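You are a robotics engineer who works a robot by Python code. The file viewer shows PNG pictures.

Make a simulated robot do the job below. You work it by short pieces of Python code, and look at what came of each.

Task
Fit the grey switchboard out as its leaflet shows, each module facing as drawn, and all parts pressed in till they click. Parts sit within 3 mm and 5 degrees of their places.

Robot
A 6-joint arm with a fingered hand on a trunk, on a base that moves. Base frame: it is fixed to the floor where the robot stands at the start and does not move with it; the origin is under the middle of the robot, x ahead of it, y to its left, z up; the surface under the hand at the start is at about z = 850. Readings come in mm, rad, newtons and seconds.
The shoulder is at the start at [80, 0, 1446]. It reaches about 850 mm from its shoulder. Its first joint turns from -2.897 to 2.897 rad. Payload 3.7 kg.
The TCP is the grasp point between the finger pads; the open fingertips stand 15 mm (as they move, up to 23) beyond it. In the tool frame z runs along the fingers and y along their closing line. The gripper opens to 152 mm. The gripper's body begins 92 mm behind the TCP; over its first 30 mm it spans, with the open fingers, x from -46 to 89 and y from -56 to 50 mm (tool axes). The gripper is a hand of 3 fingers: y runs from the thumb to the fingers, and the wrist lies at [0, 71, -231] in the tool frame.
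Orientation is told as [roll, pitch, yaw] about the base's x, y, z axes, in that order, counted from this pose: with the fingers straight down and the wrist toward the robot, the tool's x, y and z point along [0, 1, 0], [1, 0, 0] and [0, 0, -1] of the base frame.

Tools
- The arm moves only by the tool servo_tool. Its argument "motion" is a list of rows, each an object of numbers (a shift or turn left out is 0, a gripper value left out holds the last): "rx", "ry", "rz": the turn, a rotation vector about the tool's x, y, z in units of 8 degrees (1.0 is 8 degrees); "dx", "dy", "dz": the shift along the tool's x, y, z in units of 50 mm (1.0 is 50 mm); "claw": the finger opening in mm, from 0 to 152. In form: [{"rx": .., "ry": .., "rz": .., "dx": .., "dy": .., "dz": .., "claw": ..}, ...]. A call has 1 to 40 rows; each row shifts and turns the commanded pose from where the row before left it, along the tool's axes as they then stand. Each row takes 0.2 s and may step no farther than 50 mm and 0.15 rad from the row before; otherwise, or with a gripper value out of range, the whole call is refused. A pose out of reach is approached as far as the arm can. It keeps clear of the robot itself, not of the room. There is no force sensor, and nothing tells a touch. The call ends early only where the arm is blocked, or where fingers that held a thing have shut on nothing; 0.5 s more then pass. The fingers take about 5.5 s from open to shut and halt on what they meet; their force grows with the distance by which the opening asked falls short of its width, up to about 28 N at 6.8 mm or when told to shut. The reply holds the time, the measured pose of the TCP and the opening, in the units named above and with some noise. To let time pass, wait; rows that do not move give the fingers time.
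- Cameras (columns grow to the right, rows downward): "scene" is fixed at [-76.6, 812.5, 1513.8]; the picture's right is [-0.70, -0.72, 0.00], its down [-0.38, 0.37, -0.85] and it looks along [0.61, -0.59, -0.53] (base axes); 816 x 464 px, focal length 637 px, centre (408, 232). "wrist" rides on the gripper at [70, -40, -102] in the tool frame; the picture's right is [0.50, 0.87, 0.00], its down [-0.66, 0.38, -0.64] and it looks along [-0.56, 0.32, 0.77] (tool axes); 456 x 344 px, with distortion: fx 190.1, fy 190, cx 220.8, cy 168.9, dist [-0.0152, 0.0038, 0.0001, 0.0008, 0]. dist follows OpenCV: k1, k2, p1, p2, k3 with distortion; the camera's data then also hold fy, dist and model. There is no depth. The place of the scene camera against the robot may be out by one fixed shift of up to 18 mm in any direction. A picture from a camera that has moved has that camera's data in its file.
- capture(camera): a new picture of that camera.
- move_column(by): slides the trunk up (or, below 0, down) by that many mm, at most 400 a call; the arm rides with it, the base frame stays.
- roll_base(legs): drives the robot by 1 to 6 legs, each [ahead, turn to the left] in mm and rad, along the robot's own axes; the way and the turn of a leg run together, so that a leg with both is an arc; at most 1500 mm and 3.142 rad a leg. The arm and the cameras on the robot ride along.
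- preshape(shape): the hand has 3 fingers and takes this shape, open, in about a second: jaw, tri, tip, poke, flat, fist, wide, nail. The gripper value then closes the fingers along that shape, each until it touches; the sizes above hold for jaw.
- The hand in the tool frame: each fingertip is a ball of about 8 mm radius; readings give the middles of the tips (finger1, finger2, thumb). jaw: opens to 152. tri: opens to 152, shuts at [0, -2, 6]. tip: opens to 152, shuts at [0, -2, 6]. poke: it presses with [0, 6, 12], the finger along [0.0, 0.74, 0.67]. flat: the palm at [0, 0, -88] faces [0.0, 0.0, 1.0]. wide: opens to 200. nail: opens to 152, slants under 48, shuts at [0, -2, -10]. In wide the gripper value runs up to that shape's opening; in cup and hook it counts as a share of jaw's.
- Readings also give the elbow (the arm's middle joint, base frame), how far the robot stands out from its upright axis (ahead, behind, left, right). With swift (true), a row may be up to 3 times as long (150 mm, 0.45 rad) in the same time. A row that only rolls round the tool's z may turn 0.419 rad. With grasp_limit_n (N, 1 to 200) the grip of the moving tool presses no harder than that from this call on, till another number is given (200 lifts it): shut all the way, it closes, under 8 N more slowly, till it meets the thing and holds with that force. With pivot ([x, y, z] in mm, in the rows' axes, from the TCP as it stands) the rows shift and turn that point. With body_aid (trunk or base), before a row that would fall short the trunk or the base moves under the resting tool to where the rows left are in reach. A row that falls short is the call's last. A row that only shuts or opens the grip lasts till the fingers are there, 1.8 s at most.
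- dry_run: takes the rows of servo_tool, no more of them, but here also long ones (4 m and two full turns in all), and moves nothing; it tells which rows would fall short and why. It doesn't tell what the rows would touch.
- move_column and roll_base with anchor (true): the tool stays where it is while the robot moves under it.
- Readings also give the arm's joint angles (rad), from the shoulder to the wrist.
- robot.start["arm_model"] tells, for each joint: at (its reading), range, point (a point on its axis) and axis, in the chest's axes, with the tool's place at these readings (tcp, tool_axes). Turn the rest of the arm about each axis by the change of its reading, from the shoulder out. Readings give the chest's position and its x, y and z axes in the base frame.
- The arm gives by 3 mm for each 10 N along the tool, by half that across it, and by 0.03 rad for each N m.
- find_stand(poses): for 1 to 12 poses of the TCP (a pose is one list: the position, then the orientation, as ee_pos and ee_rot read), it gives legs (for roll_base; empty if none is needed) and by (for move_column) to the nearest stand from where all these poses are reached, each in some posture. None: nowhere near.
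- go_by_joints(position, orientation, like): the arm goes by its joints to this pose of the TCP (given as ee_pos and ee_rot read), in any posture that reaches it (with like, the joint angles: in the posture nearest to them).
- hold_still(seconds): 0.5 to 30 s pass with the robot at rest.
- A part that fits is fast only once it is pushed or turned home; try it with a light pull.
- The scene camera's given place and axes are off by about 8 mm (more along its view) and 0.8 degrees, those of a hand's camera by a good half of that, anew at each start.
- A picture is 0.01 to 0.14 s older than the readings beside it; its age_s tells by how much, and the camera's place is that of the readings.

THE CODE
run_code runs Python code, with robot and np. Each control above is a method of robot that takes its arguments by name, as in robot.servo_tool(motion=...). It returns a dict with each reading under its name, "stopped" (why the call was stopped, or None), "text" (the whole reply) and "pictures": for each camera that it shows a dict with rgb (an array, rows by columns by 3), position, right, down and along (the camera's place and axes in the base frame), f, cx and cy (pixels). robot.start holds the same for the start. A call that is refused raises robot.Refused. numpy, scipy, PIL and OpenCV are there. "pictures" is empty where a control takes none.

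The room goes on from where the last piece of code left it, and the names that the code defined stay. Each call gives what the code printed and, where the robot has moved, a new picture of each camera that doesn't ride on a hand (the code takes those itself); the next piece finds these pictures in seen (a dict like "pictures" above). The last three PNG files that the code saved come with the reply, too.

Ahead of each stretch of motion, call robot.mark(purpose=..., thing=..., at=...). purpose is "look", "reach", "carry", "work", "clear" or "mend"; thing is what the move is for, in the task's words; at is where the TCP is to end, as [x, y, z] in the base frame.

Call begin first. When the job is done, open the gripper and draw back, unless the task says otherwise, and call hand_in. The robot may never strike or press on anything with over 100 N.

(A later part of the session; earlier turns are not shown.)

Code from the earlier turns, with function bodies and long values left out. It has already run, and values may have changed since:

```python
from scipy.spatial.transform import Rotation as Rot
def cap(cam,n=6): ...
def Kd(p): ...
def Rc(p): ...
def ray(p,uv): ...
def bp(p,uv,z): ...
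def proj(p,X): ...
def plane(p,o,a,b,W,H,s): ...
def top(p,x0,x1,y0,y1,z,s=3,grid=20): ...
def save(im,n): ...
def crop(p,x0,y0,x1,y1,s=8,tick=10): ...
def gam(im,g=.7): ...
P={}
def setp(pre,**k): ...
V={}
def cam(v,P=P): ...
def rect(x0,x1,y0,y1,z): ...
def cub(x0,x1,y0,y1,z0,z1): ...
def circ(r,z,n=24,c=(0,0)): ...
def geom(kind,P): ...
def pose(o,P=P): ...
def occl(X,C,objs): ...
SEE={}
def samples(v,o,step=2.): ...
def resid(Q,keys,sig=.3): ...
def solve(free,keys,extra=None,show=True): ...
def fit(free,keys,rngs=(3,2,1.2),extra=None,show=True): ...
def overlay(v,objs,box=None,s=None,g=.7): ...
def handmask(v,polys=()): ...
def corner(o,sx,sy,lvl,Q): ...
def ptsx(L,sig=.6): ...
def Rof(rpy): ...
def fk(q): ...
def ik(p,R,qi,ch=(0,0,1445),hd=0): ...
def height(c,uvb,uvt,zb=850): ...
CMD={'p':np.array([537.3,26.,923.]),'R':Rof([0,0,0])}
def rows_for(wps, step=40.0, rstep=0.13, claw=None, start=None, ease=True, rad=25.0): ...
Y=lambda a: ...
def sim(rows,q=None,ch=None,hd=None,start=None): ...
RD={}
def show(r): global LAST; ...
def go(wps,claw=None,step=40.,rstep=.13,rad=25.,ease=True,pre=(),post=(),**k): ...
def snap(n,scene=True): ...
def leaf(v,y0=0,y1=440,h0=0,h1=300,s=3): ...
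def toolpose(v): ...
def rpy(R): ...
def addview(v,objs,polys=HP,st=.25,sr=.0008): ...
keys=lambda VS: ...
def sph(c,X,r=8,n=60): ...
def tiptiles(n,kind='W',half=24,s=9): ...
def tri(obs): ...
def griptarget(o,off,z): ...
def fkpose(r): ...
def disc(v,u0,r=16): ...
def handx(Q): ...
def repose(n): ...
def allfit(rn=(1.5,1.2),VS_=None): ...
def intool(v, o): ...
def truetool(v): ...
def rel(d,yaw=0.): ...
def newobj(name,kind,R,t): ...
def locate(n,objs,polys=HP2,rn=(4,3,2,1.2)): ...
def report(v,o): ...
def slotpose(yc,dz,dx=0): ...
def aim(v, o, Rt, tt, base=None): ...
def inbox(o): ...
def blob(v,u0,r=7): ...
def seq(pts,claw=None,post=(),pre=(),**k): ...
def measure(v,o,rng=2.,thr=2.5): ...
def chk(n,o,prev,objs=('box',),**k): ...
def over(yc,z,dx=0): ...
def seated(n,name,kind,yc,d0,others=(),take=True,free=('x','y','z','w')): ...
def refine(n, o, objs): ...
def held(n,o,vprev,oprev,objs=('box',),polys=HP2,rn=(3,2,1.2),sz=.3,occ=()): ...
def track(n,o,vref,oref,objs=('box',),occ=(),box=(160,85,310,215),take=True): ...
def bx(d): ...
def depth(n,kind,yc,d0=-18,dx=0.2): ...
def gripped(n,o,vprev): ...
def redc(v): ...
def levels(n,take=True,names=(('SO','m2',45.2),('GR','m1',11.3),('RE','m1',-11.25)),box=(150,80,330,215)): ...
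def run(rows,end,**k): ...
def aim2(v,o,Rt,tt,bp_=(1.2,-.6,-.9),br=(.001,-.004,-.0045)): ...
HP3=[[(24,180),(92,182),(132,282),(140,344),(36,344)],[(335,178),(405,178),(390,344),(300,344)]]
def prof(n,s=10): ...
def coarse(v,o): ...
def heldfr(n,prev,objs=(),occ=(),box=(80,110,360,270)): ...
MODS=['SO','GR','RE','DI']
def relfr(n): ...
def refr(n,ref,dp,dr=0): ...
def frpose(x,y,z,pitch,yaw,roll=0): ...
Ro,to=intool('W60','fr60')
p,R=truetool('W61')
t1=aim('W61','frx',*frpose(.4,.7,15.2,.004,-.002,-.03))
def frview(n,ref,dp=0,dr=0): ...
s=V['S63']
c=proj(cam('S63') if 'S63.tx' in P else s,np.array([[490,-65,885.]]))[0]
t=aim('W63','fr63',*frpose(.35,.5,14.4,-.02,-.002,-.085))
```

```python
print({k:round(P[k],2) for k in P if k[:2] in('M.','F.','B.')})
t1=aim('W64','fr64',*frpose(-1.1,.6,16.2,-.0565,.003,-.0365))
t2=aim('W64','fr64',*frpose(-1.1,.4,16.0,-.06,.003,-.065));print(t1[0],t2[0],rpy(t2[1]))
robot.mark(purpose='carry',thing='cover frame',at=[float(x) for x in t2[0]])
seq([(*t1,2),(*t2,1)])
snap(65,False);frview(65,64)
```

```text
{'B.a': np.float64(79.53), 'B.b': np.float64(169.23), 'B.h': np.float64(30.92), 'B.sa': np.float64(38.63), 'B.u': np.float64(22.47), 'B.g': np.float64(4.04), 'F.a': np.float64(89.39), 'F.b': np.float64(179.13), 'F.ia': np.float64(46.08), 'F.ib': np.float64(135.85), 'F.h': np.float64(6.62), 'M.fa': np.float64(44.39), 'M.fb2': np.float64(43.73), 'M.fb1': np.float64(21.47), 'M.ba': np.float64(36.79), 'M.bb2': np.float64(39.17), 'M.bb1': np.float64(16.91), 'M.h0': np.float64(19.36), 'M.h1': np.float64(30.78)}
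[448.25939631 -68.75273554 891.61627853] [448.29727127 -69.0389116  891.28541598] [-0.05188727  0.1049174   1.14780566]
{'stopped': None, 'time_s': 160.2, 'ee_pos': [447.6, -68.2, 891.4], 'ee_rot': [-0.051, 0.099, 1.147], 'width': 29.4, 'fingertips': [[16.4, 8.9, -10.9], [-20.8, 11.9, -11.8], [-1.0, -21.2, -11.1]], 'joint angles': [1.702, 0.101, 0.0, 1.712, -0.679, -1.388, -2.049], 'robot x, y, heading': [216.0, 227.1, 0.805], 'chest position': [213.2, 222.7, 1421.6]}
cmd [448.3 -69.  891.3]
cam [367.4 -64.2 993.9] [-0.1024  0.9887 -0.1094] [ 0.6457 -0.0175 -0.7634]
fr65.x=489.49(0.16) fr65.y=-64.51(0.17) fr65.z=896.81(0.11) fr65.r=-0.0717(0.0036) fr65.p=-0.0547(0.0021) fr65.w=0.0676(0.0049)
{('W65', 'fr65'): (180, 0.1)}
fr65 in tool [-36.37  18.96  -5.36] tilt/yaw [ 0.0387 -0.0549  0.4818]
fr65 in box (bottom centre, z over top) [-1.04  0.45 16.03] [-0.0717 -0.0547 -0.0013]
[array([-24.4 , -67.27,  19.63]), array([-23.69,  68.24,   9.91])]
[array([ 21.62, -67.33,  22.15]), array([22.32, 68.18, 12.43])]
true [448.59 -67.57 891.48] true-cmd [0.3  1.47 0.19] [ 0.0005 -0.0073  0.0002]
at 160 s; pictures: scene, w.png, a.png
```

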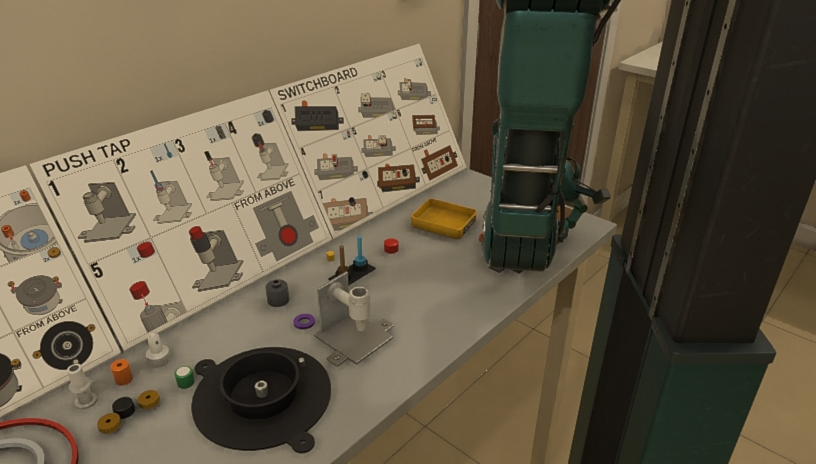

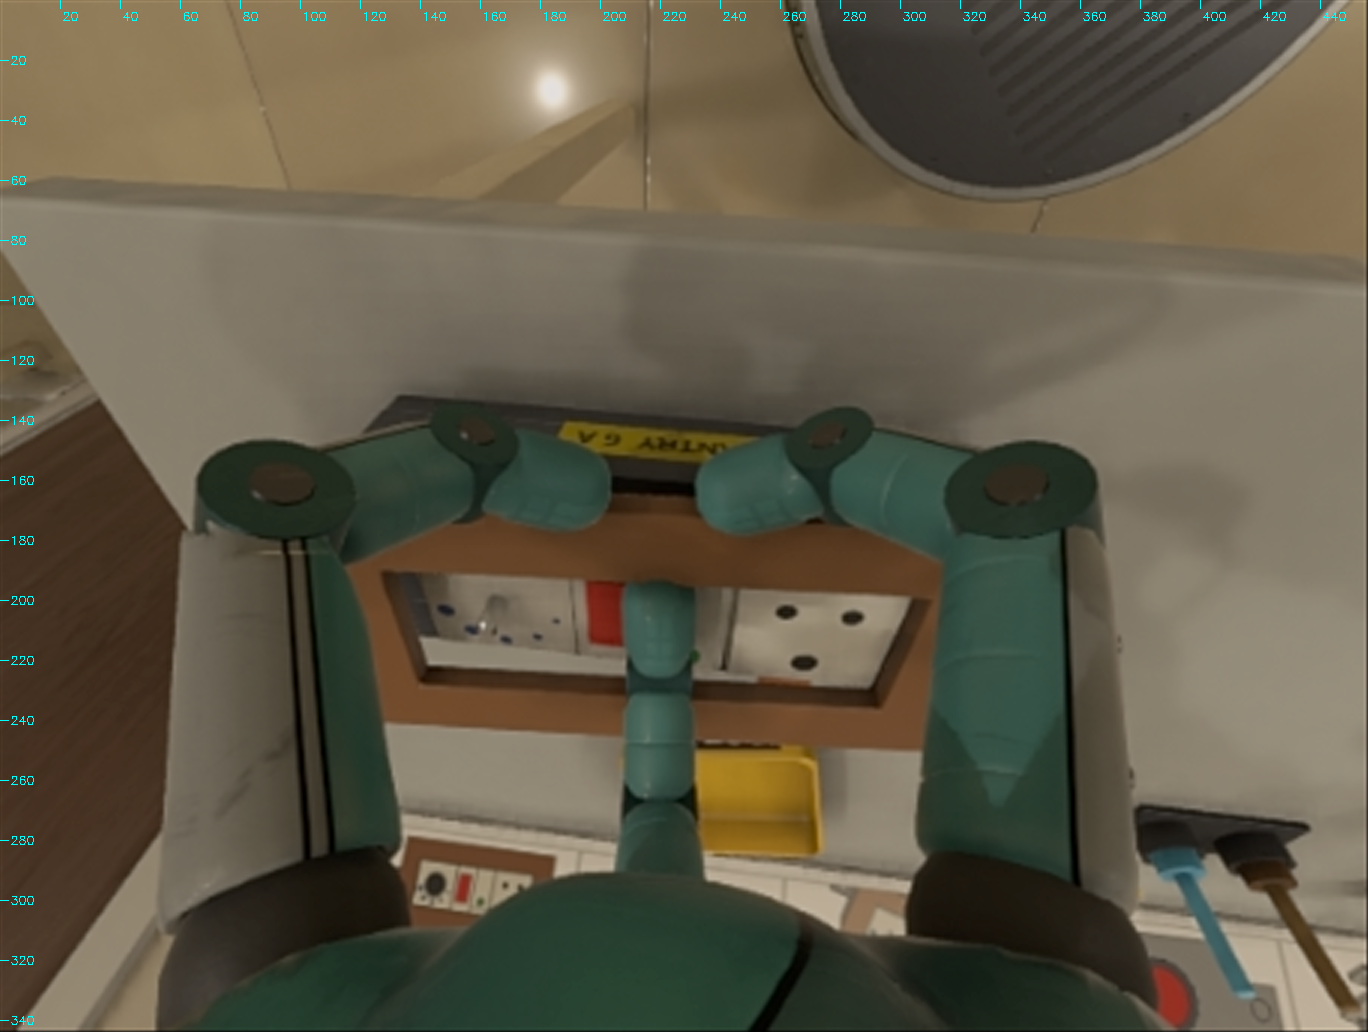

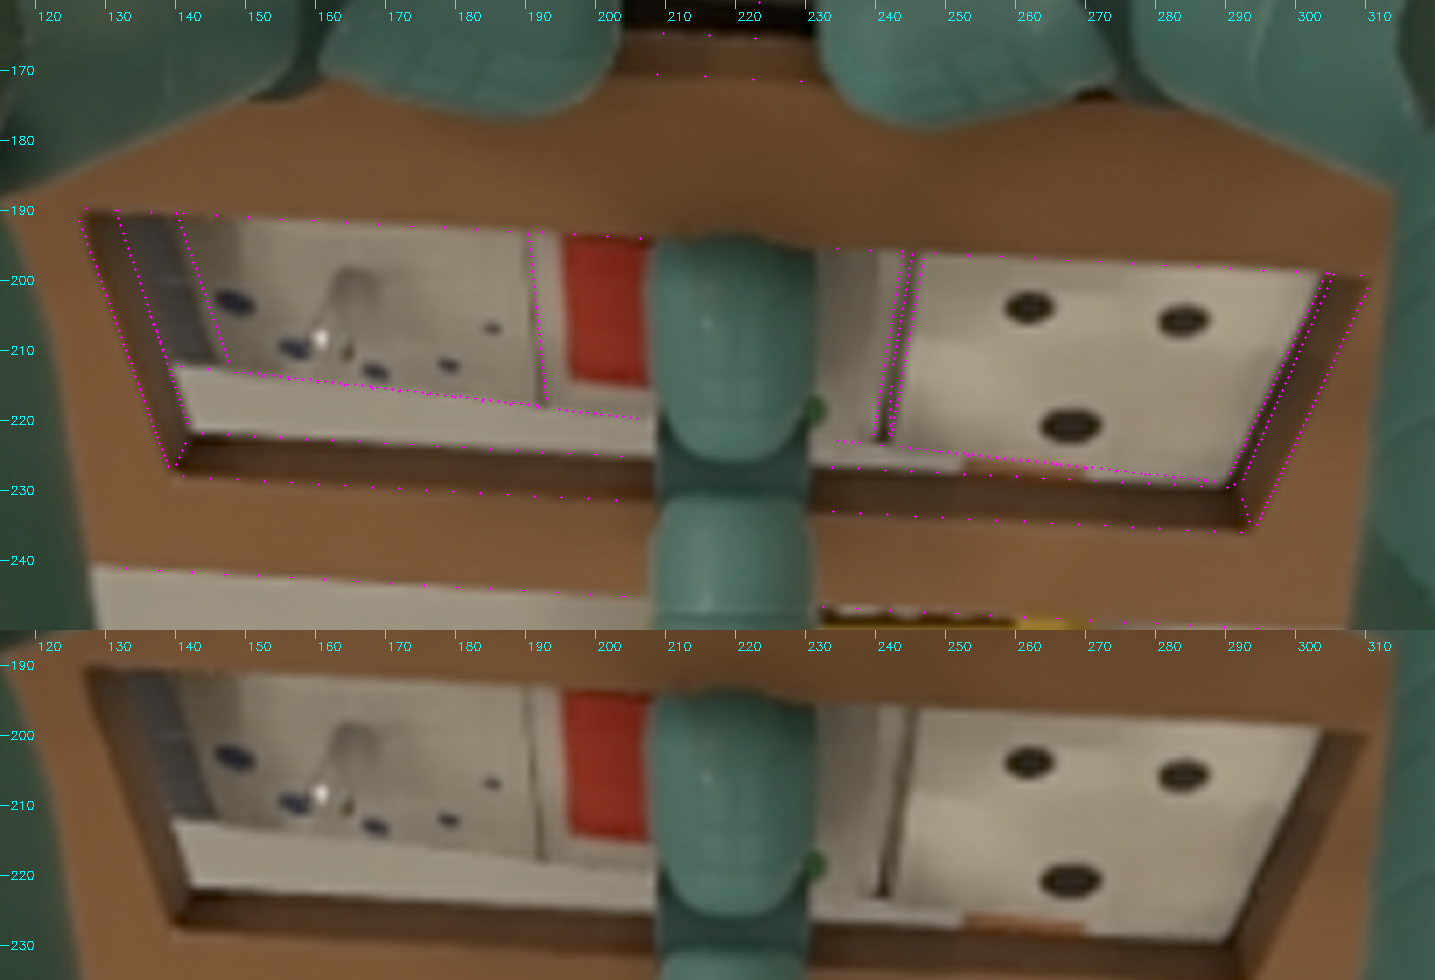

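```python
t2=aim('W65','fr65',*frpose(-1.05,.35,15.5,-.042,.0,-.105));print(t2[0],rpy(t2[1]))
seq([(*t2,1)])
snap(66,False);frview(66,65)
```

```text
[448.23866855 -69.30139826 891.28979205] [-0.05638919  0.14021801  1.14691588]
{'stopped': None, 'time_s': 160.8, 'ee_pos': [448.0, -69.2, 892.4], 'ee_rot': [-0.059, 0.137, 1.147], 'width': 29.4, 'fingertips': [[16.4, 8.9, -10.9], [-20.8, 11.9, -11.8], [-1.0, -21.2, -11.1]], 'joint angles': [1.684, 0.084, 0.0, 1.719, -0.719, -1.367, -2.019], 'robot x, y, heading': [216.0, 227.1, 0.805], 'chest position': [212.3, 223.3, 1422.3]}
cmd [448.2 -69.3 891.3]
cam [367.2 -61.2 994.4] [-0.103   0.9833 -0.1497] [ 0.6391 -0.0499 -0.7676]
fr66.x=489.39(0.15) fr66.y=-64.77(0.16) fr66.z=896.64(0.11) fr66.r=-0.1109(0.0036) fr66.p=-0.0456(0.0022) fr66.w=0.0692(0.0048)
{('W66', 'fr66'): (174, 0.1)}
fr66 in tool [-36.45  19.    -5.35] tilt/yaw [ 0.0382 -0.0568  0.4807]
fr66 in box (bottom centre, z over top) [-1.16  0.2  15.86] [-0.1109 -0.0456  0.0004]
[array([-24.5 , -67.32,  22.32]), array([-23.86,  67.7 ,   7.3 ])]
[array([ 21.54, -67.3 ,  24.42]), array([22.17, 67.72,  9.4 ])]
true [448.35 -68.05 891.78] true-cmd [0.12 1.25 0.49] [-0.0035 -0.0034  0.0006]
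at 161 s; pictures: scene, w.png, a.png
```

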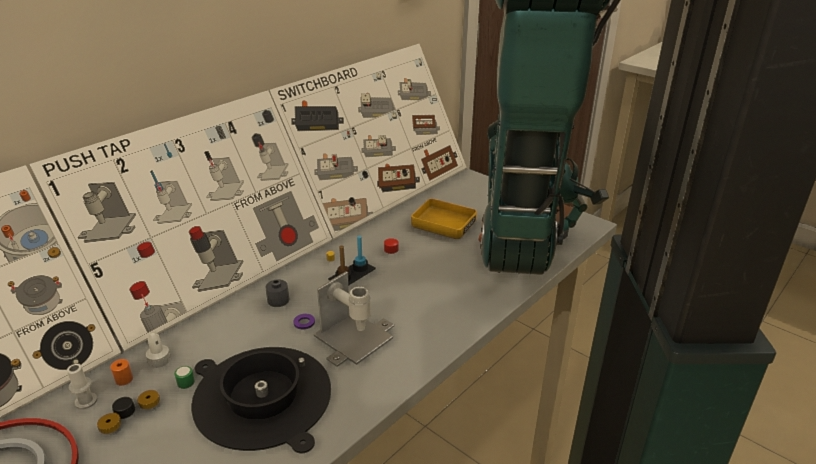

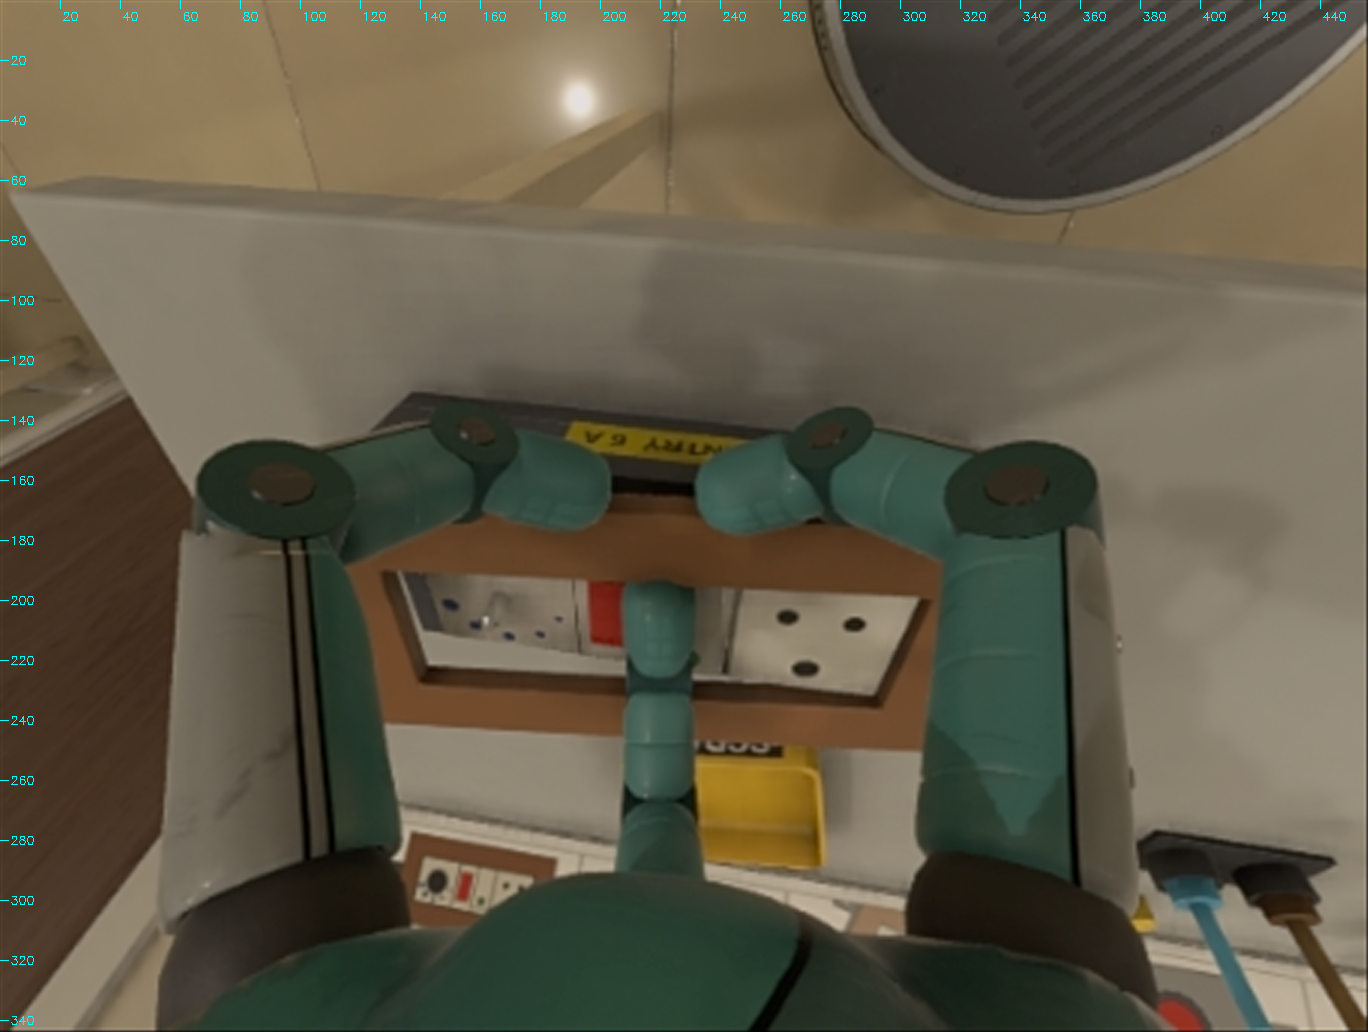

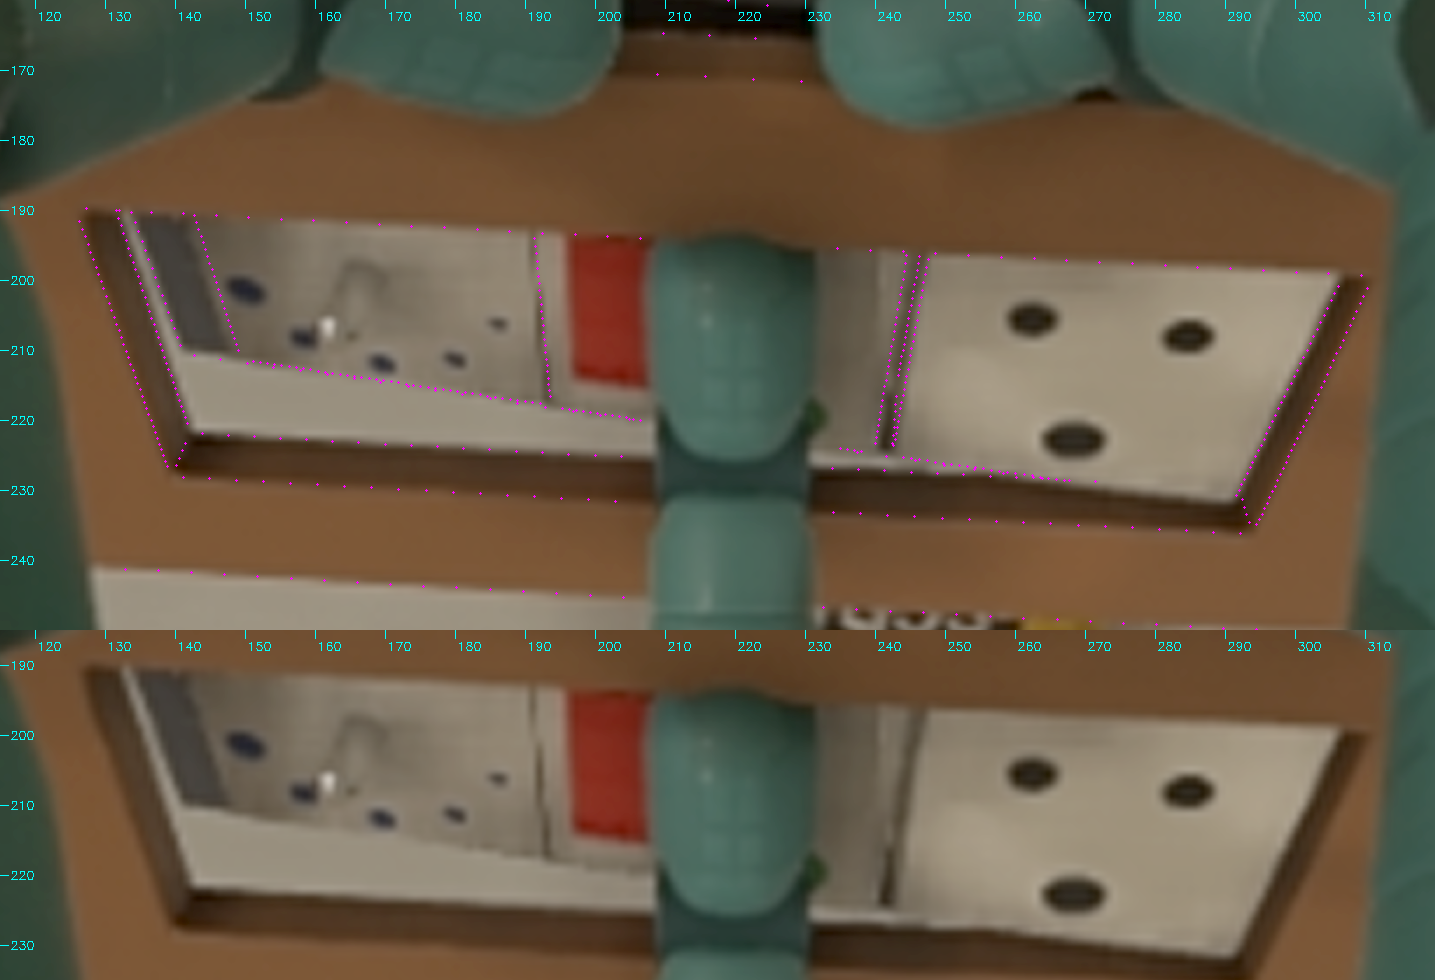

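```python
robot.mark(purpose='clear',thing='cover frame',at=[float(x) for x in CMD['p']])
r=robot.servo_tool(motion=[{'claw':42},{}]);show(r)
snap(67,False)
v='W67';repose(67);addview(v,['box']+MODS,HP3,st=.8,sr=.001)
save(gam(crop(V[v],105,125,330,255,6)),'a.png')
```

```text
{'stopped': None, 'time_s': 162.3, 'ee_pos': [446.5, -67.9, 893.0], 'ee_rot': [-0.059, 0.137, 1.147], 'width': 41.0, 'fingertips': [[26.0, 14.5, -9.5], [-24.4, 13.9, -11.2], [-0.3, -29.8, -9.8]], 'joint angles': [1.686, 0.082, 0.0, 1.723, -0.721, -1.368, -2.021], 'robot x, y, heading': [216.0, 227.1, 0.805], 'chest position': [211.4, 222.8, 1421.9]}
cam [366.  -61.1 994.5] [-0.1026  0.9837 -0.1479] [ 0.6389 -0.0488 -0.7677]
at 162 s; pictures: scene, w.png, a.png
```

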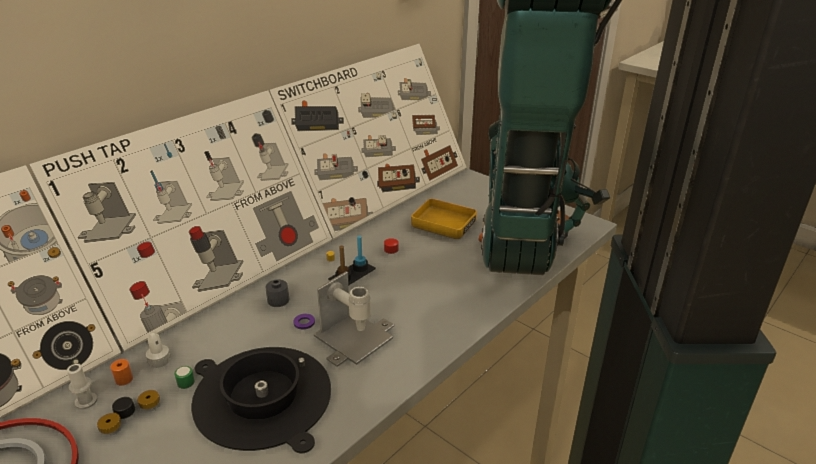

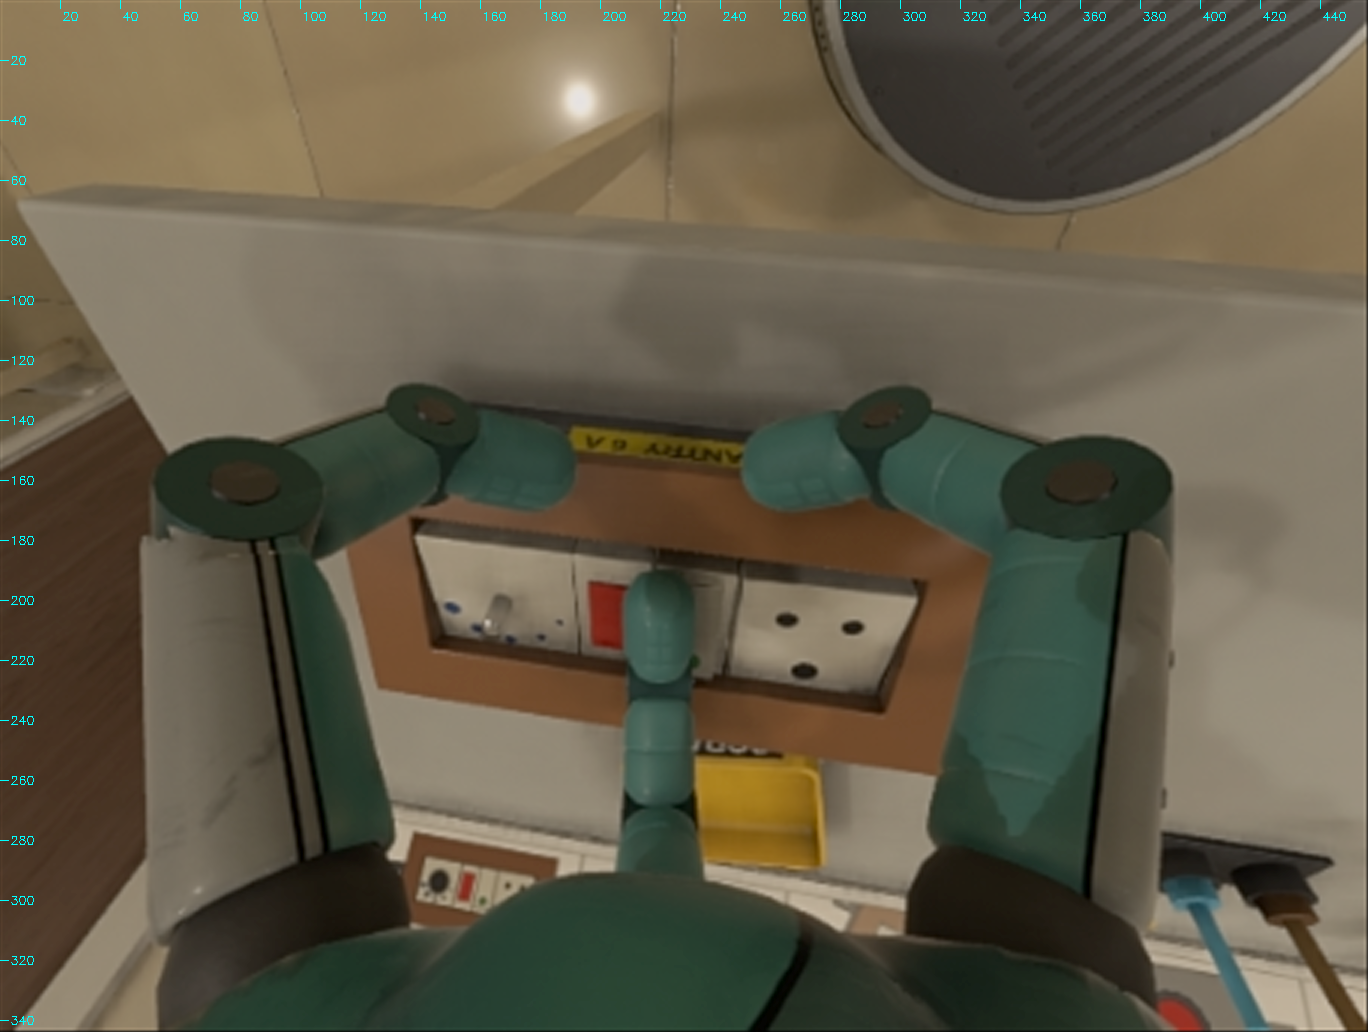

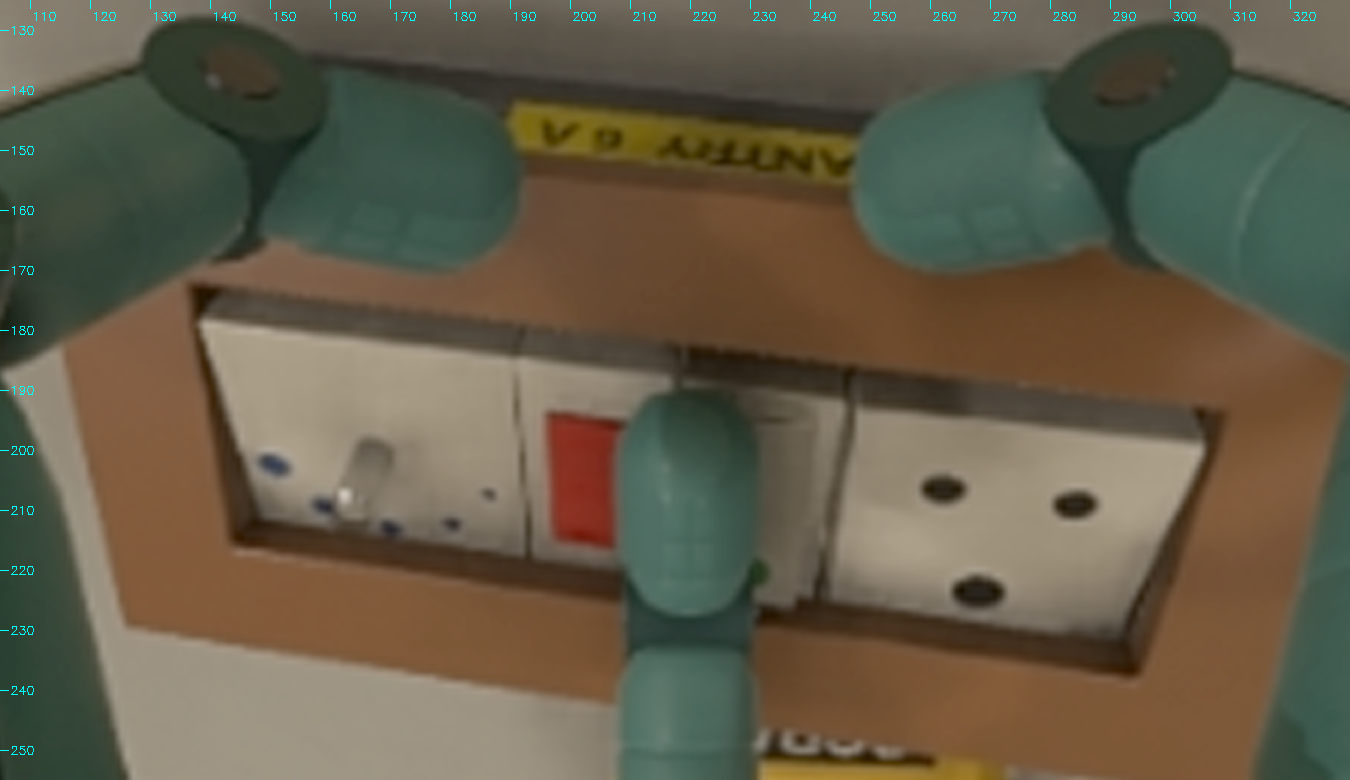

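```python
def freefr(n,x,y,z,pitch,yaw=0,roll=0,box=(105,125,330,255),co=True):
    v='W%d'%n;o='fr%d'%n;repose(n);addview(v,['box']+MODS+[o],HP3,st=.8,sr=.001);newobj(o,'frame',*frpose(x,y,z,pitch,yaw,roll))
    if co: coarse(v,o)
    fit([v+'.'],[(v,b) for b in['box']+MODS],(2,1.5,1),show=True)
    fit([o+'.'],[(v,o)],(2.5,1.5,1.2,1));inbox(o);Rb,tb=pose('box');Rf,tf=pose(o)
    for a,b in(('F.ia','F.ib'),('B.a','B.b')):
        for sx in(-1,1): print([ (Rb.T@(tf+Rf@[sx*P[a]/2,sy*P[b]/2,0]-tb)-[0,0,P['B.h']]).round(2) for sy in(-1,1)])
    p,R=truetool(v);print('true',p.round(2),'true-cmd',(p-RD[n][1]).round(2),(rpy(R)-rpy(RD[n][2])).round(4))
    print('tips in box',[(Rb.T@(p+R@np.array(f)-tb)-[0,0,P['B.h']]).round(1) for f in RD[n][0]['fingertips']])
    save(overlay(v,SEE[v],box,1400/(box[2]-box[0])),'a.png')
freefr(67,0,0,7,-.18)
```

```text
W67.tx=-0.15(0.19) W67.ty=0.24(0.16) W67.tz=-0.18(0.26) W67.rx=-0.0006(0.0009) W67.ry=0.0000(0.0010) W67.rz=0.0010(0.0008)
{('W67', 'box'): (29, 0.21), ('W67', 'SO'): (66, 0.1), ('W67', 'GR'): (27, 0.15), ('W67', 'RE'): (31, 0.3), ('W67', 'DI'): (37, 0.28)}
fr67.x=486.23(0.15) fr67.y=-65.65(0.13) fr67.z=890.69(0.12) fr67.r=0.0038(0.0024) fr67.p=-0.2096(0.0025) fr67.w=0.0717(0.0028)
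{('W67', 'fr67'): (234, 0.11)}
fr67 in box (bottom centre, z over top) [-4.37 -0.47  9.91] [ 0.0038 -0.2096  0.0029]
[array([-26.66, -68.46,   4.86]), array([-27.16,  67.39,   5.36])]
[array([ 18.41, -68.33,  14.45]), array([17.92, 67.52, 14.95])]
[array([-42.95, -85.19,   1.32]), array([-43.57,  84.03,   1.95])]
[array([ 34.83, -84.97,  17.87]), array([34.21, 84.26, 18.49])]
true [446.   -68.53 893.44] true-cmd [-2.23  0.77  2.15] [-0.0037 -0.0039 -0.0014]
tips in box [array([-60.7,  25.6,  18.5]), array([-16.5,   1.8,  23.3]), array([-58.3, -25.3,  26.4])]
at 162 s; pictures: a.png
```

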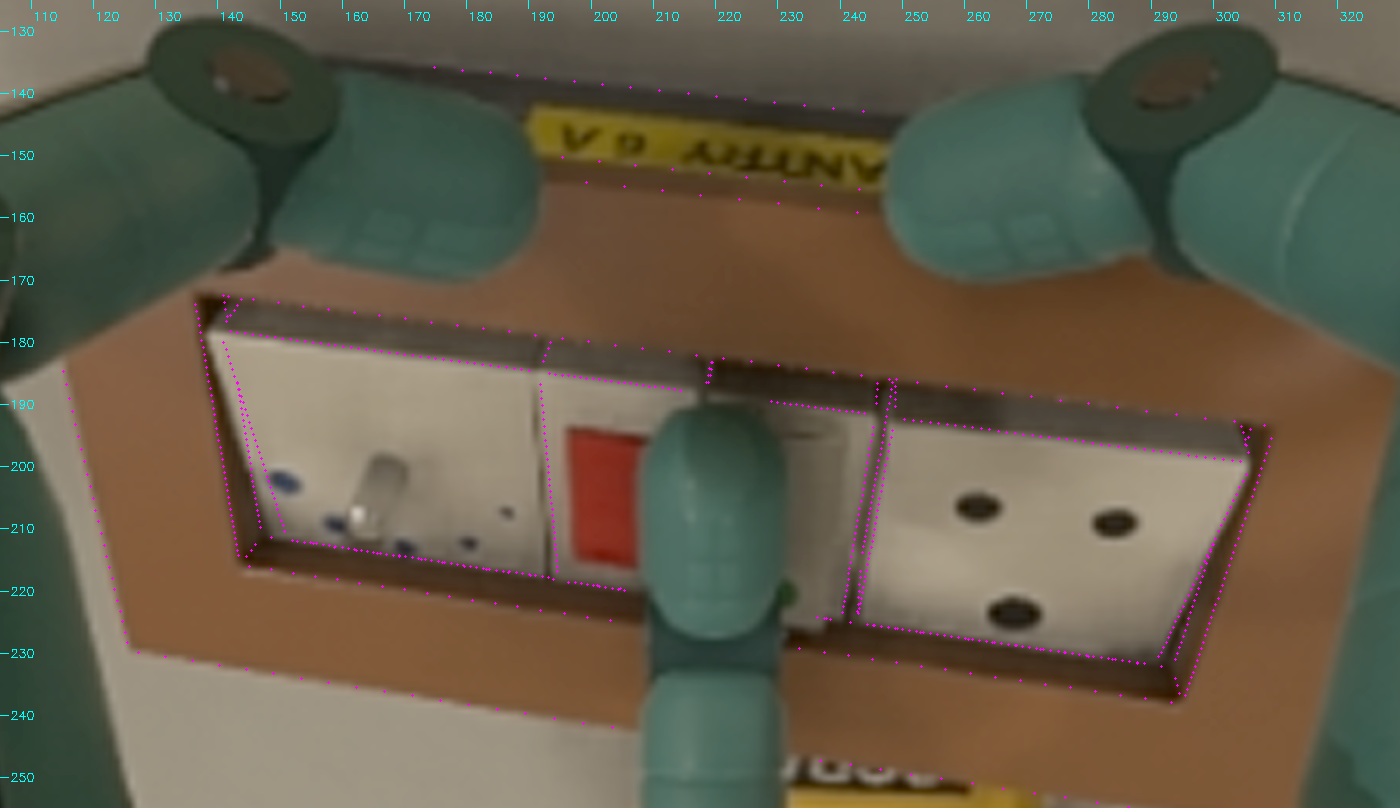

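```python
Rb,tb=pose('box');ZT=tb[2]+P['B.h'];R60=Y(P['box.w']+np.pi/3)
def B(x,y,z): return tb+Rb@np.array([x,y,P['B.h']+z])-[.4,.4,-.5]
robot.mark(purpose='reach',thing='cover frame',at=[float(x) for x in B(-22,0,9)])
r1,e1=rows_for([(B(-40,0,26),Rot.from_rotvec(Rot.from_matrix(R60@CMD['R'].T).as_rotvec()*.5).as_matrix()@CMD['R'])],step=16,ease=False)
r2,e2=rows_for([(B(-22,0,50),R60)],step=32,start=e1,ease=False)
r3,e3=rows_for([(B(-22,0,9),R60)],step=16,start=e2,ease=True)
run(r1+r2+[{'claw':140}],e2,grasp_limit_n=200)
snap(68,False);freefr(68,-4,-.5,9.5,-.21,co=False)
```

```text
{'stopped': None, 'time_s': 164.5, 'ee_pos': [469.1, -65.4, 930.3], 'ee_rot': [0.003, 0.003, 1.117], 'width': 139.2, 'fingertips': [[67.9, 39.2, 6.3], [-68.4, 38.9, 6.7], [-0.3, -78.4, 5.8]], 'joint angles': [1.689, 0.218, 0.0, 1.733, -0.627, -1.606, -2.138], 'robot x, y, heading': [216.0, 227.1, 0.805], 'chest position': [213.7, 222.4, 1420.4]}
cmd [468.2 -66.8 931.3] []
cam [ 387.   -69.5 1032. ] [-7.170e-02  9.975e-01  3.000e-04] [ 0.6405  0.0463 -0.7666]
W68.tx=0.51(0.19) W68.ty=-0.00(0.17) W68.tz=1.33(0.19) W68.rx=0.0006(0.0010) W68.ry=-0.0000(0.0009) W68.rz=0.0013(0.0008)
{('W68', 'box'): (42, 0.31), ('W68', 'SO'): (92, 0.14), ('W68', 'GR'): (31, 0.41), ('W68', 'RE'): (27, 0.41), ('W68', 'DI'): (45, 0.09)}
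fr68.x=487.29(0.10) fr68.y=-64.77(0.13) fr68.z=888.96(0.11) fr68.r=0.0022(0.0029) fr68.p=-0.2091(0.0034) fr68.w=0.0693(0.0020)
{('W68', 'fr68'): (268, 0.11)}
fr68 in box (bottom centre, z over top) [-3.25  0.34  8.18] [ 0.0022 -0.2091  0.0004]
[array([-25.73, -67.59,   3.25]), array([-25.85,  68.26,   3.54])]
[array([ 19.35, -67.57,  12.81]), array([19.23, 68.28, 13.11])]
[array([-42.07, -84.29,  -0.26]), array([-42.23,  84.94,   0.11])]
[array([ 35.72, -84.25,  16.25]), array([35.57, 84.97, 16.62])]
true [469.09 -64.29 928.71] true-cmd [ 0.88  2.51 -2.57] [0.003  0.0015 0.0012]
tips in box [array([-60.7,  69.9,  41.8]), array([57.3,  1.7, 41. ]), array([-60.3, -66. ,  42.2])]
at 164 s; pictures: scene, w.png, a.png
```

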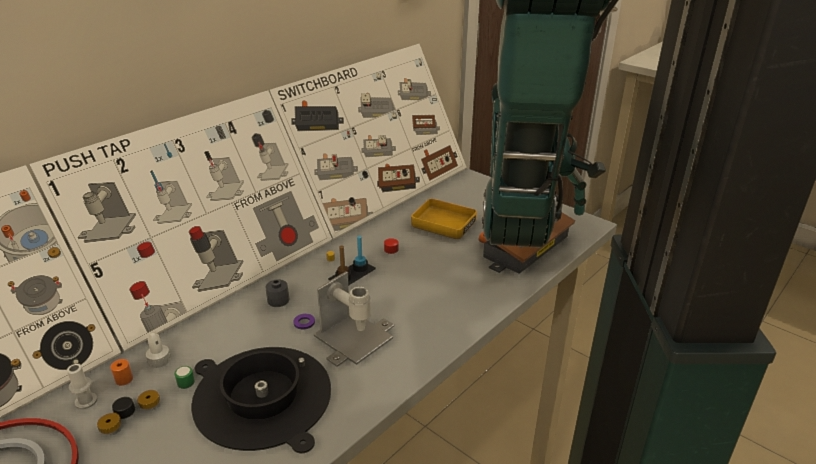

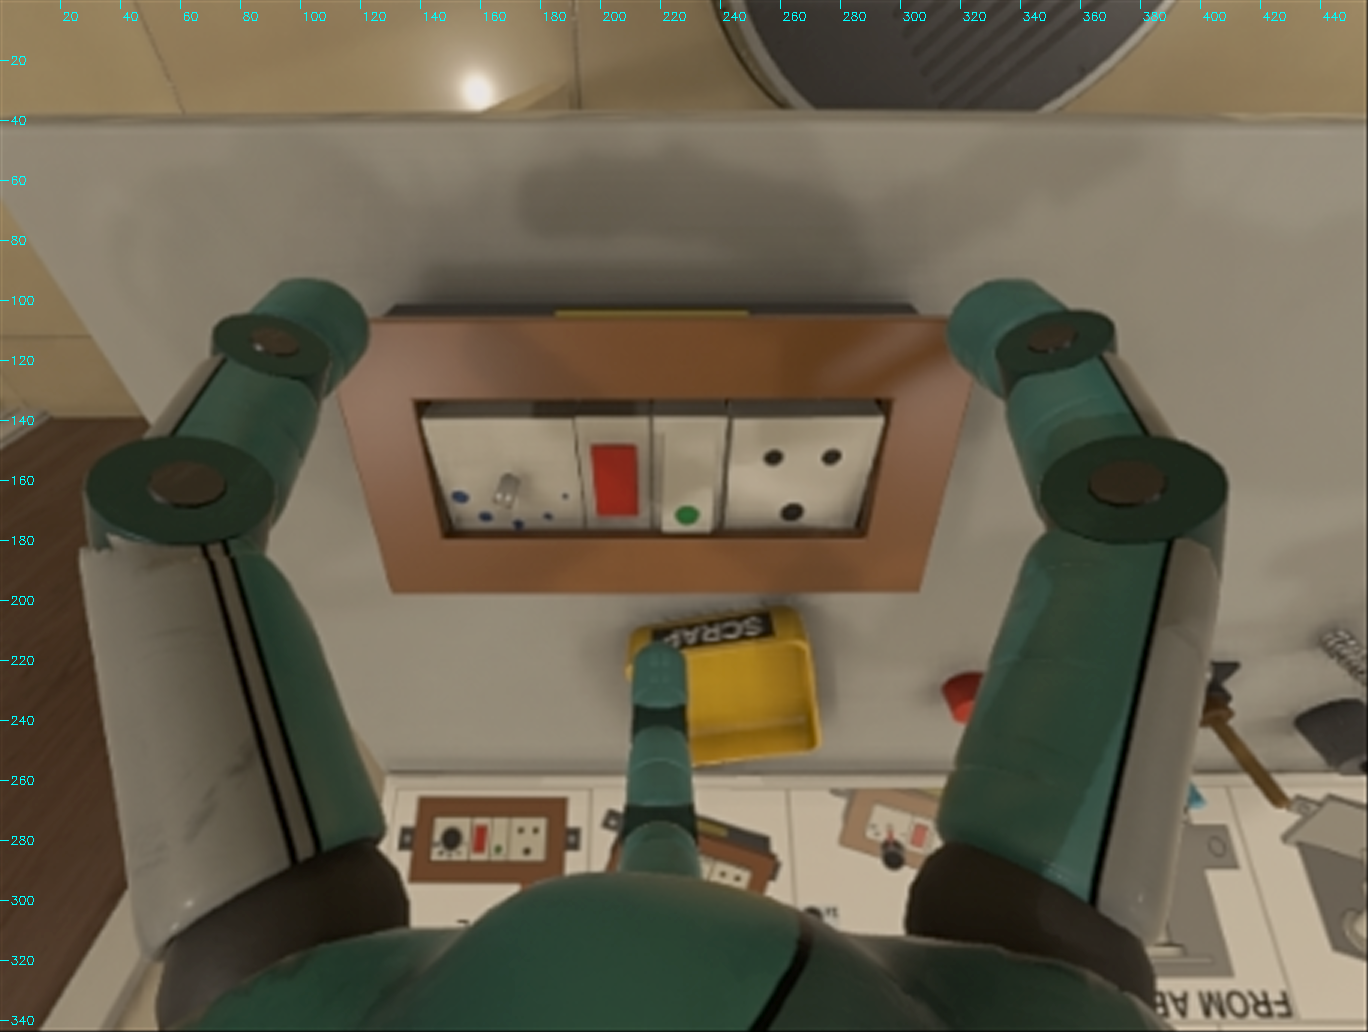

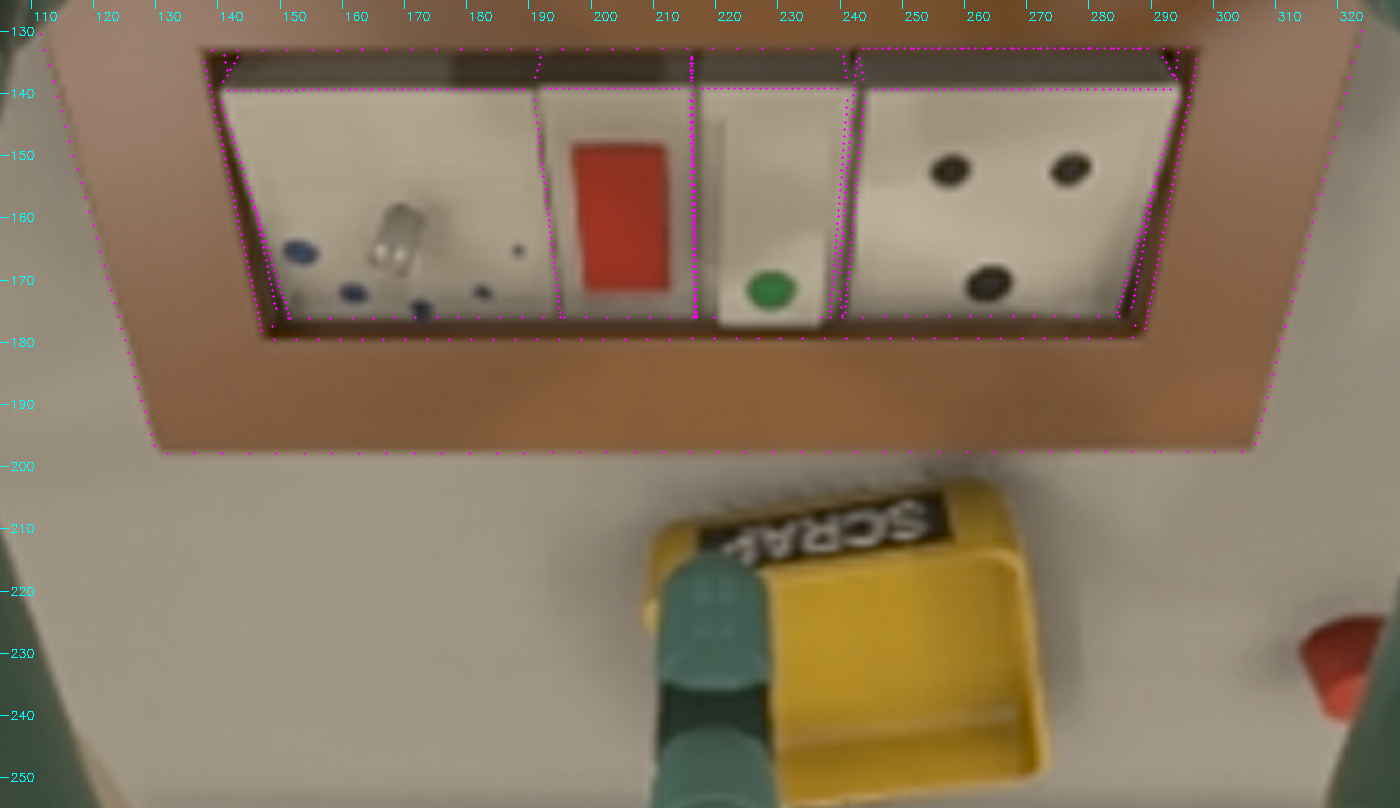

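```python
p1=bx([0,-1,-38.5]);p2=bx([3,-1,-38.5]);p3=bx([8.2,-1,-38.5])
robot.mark(purpose='work',thing='cover frame',at=[float(x) for x in p3])
seq([(p1,None,13),(p2,None,3),(p3,None,1.8)])
snap(69,False);freefr(69,0,.3,3,-.08)
```

```text
{'stopped': None, 'time_s': 166.1, 'ee_pos': [476.2, -67.0, 891.8], 'ee_rot': [0.001, 0.003, 1.117], 'width': 139.1, 'fingertips': [[67.9, 39.2, 6.3], [-68.4, 38.9, 6.7], [-0.3, -78.4, 5.8]], 'joint angles': [1.676, 0.218, 0.0, 1.585, -0.634, -1.494, -2.04], 'robot x, y, heading': [216.0, 227.1, 0.805], 'chest position': [213.6, 222.5, 1420.4]}
cmd [476.5 -67.2 892.8]
cam [396.8 -71.9 992.9] [-7.120e-02  9.975e-01 -7.000e-04] [ 0.6398  0.0451 -0.7672]
W69.tx=0.76(0.16) W69.ty=0.48(0.13) W69.tz=1.21(0.14) W69.rx=0.0010(0.0009) W69.ry=0.0002(0.0009) W69.rz=0.0007(0.0007)
{('W69', 'box'): (34, 0.34), ('W69', 'SO'): (68, 0.24), ('W69', 'GR'): (36, 0.4), ('W69', 'RE'): (35, 0.32), ('W69', 'DI'): (70, 0.01)}
fr69.x=488.63(0.13) fr69.y=-63.94(0.18) fr69.z=886.39(0.12) fr69.r=0.0368(0.0034) fr69.p=0.0185(0.0034) fr69.w=0.0843(0.0027)
{('W69', 'fr69'): (152, 0.16)}
fr69 in box (bottom centre, z over top) [-1.86  1.08  5.61] [0.0368 0.0185 0.0154]
[array([-23.89, -67.15,   3.54]), array([-25.89,  68.6 ,   8.53])]
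[array([ 22.18, -66.44,   2.69]), array([20.18, 69.31,  7.68])]
[array([-40.36, -84.08,   3.23]), array([-42.86,  85.02,   9.46])]
[array([ 39.14, -82.85,   1.76]), array([36.65, 86.24,  7.99])]
true [477.45 -66.07 890.41] true-cmd [ 0.98  1.17 -2.37] [0.0028 0.0025 0.0011]
tips in box [array([-52.5,  67.6,   3.4]), array([65.5, -0.7,  2.6]), array([-52. , -68.4,   4. ])]
at 166 s; pictures: scene, w.png, a.png
```

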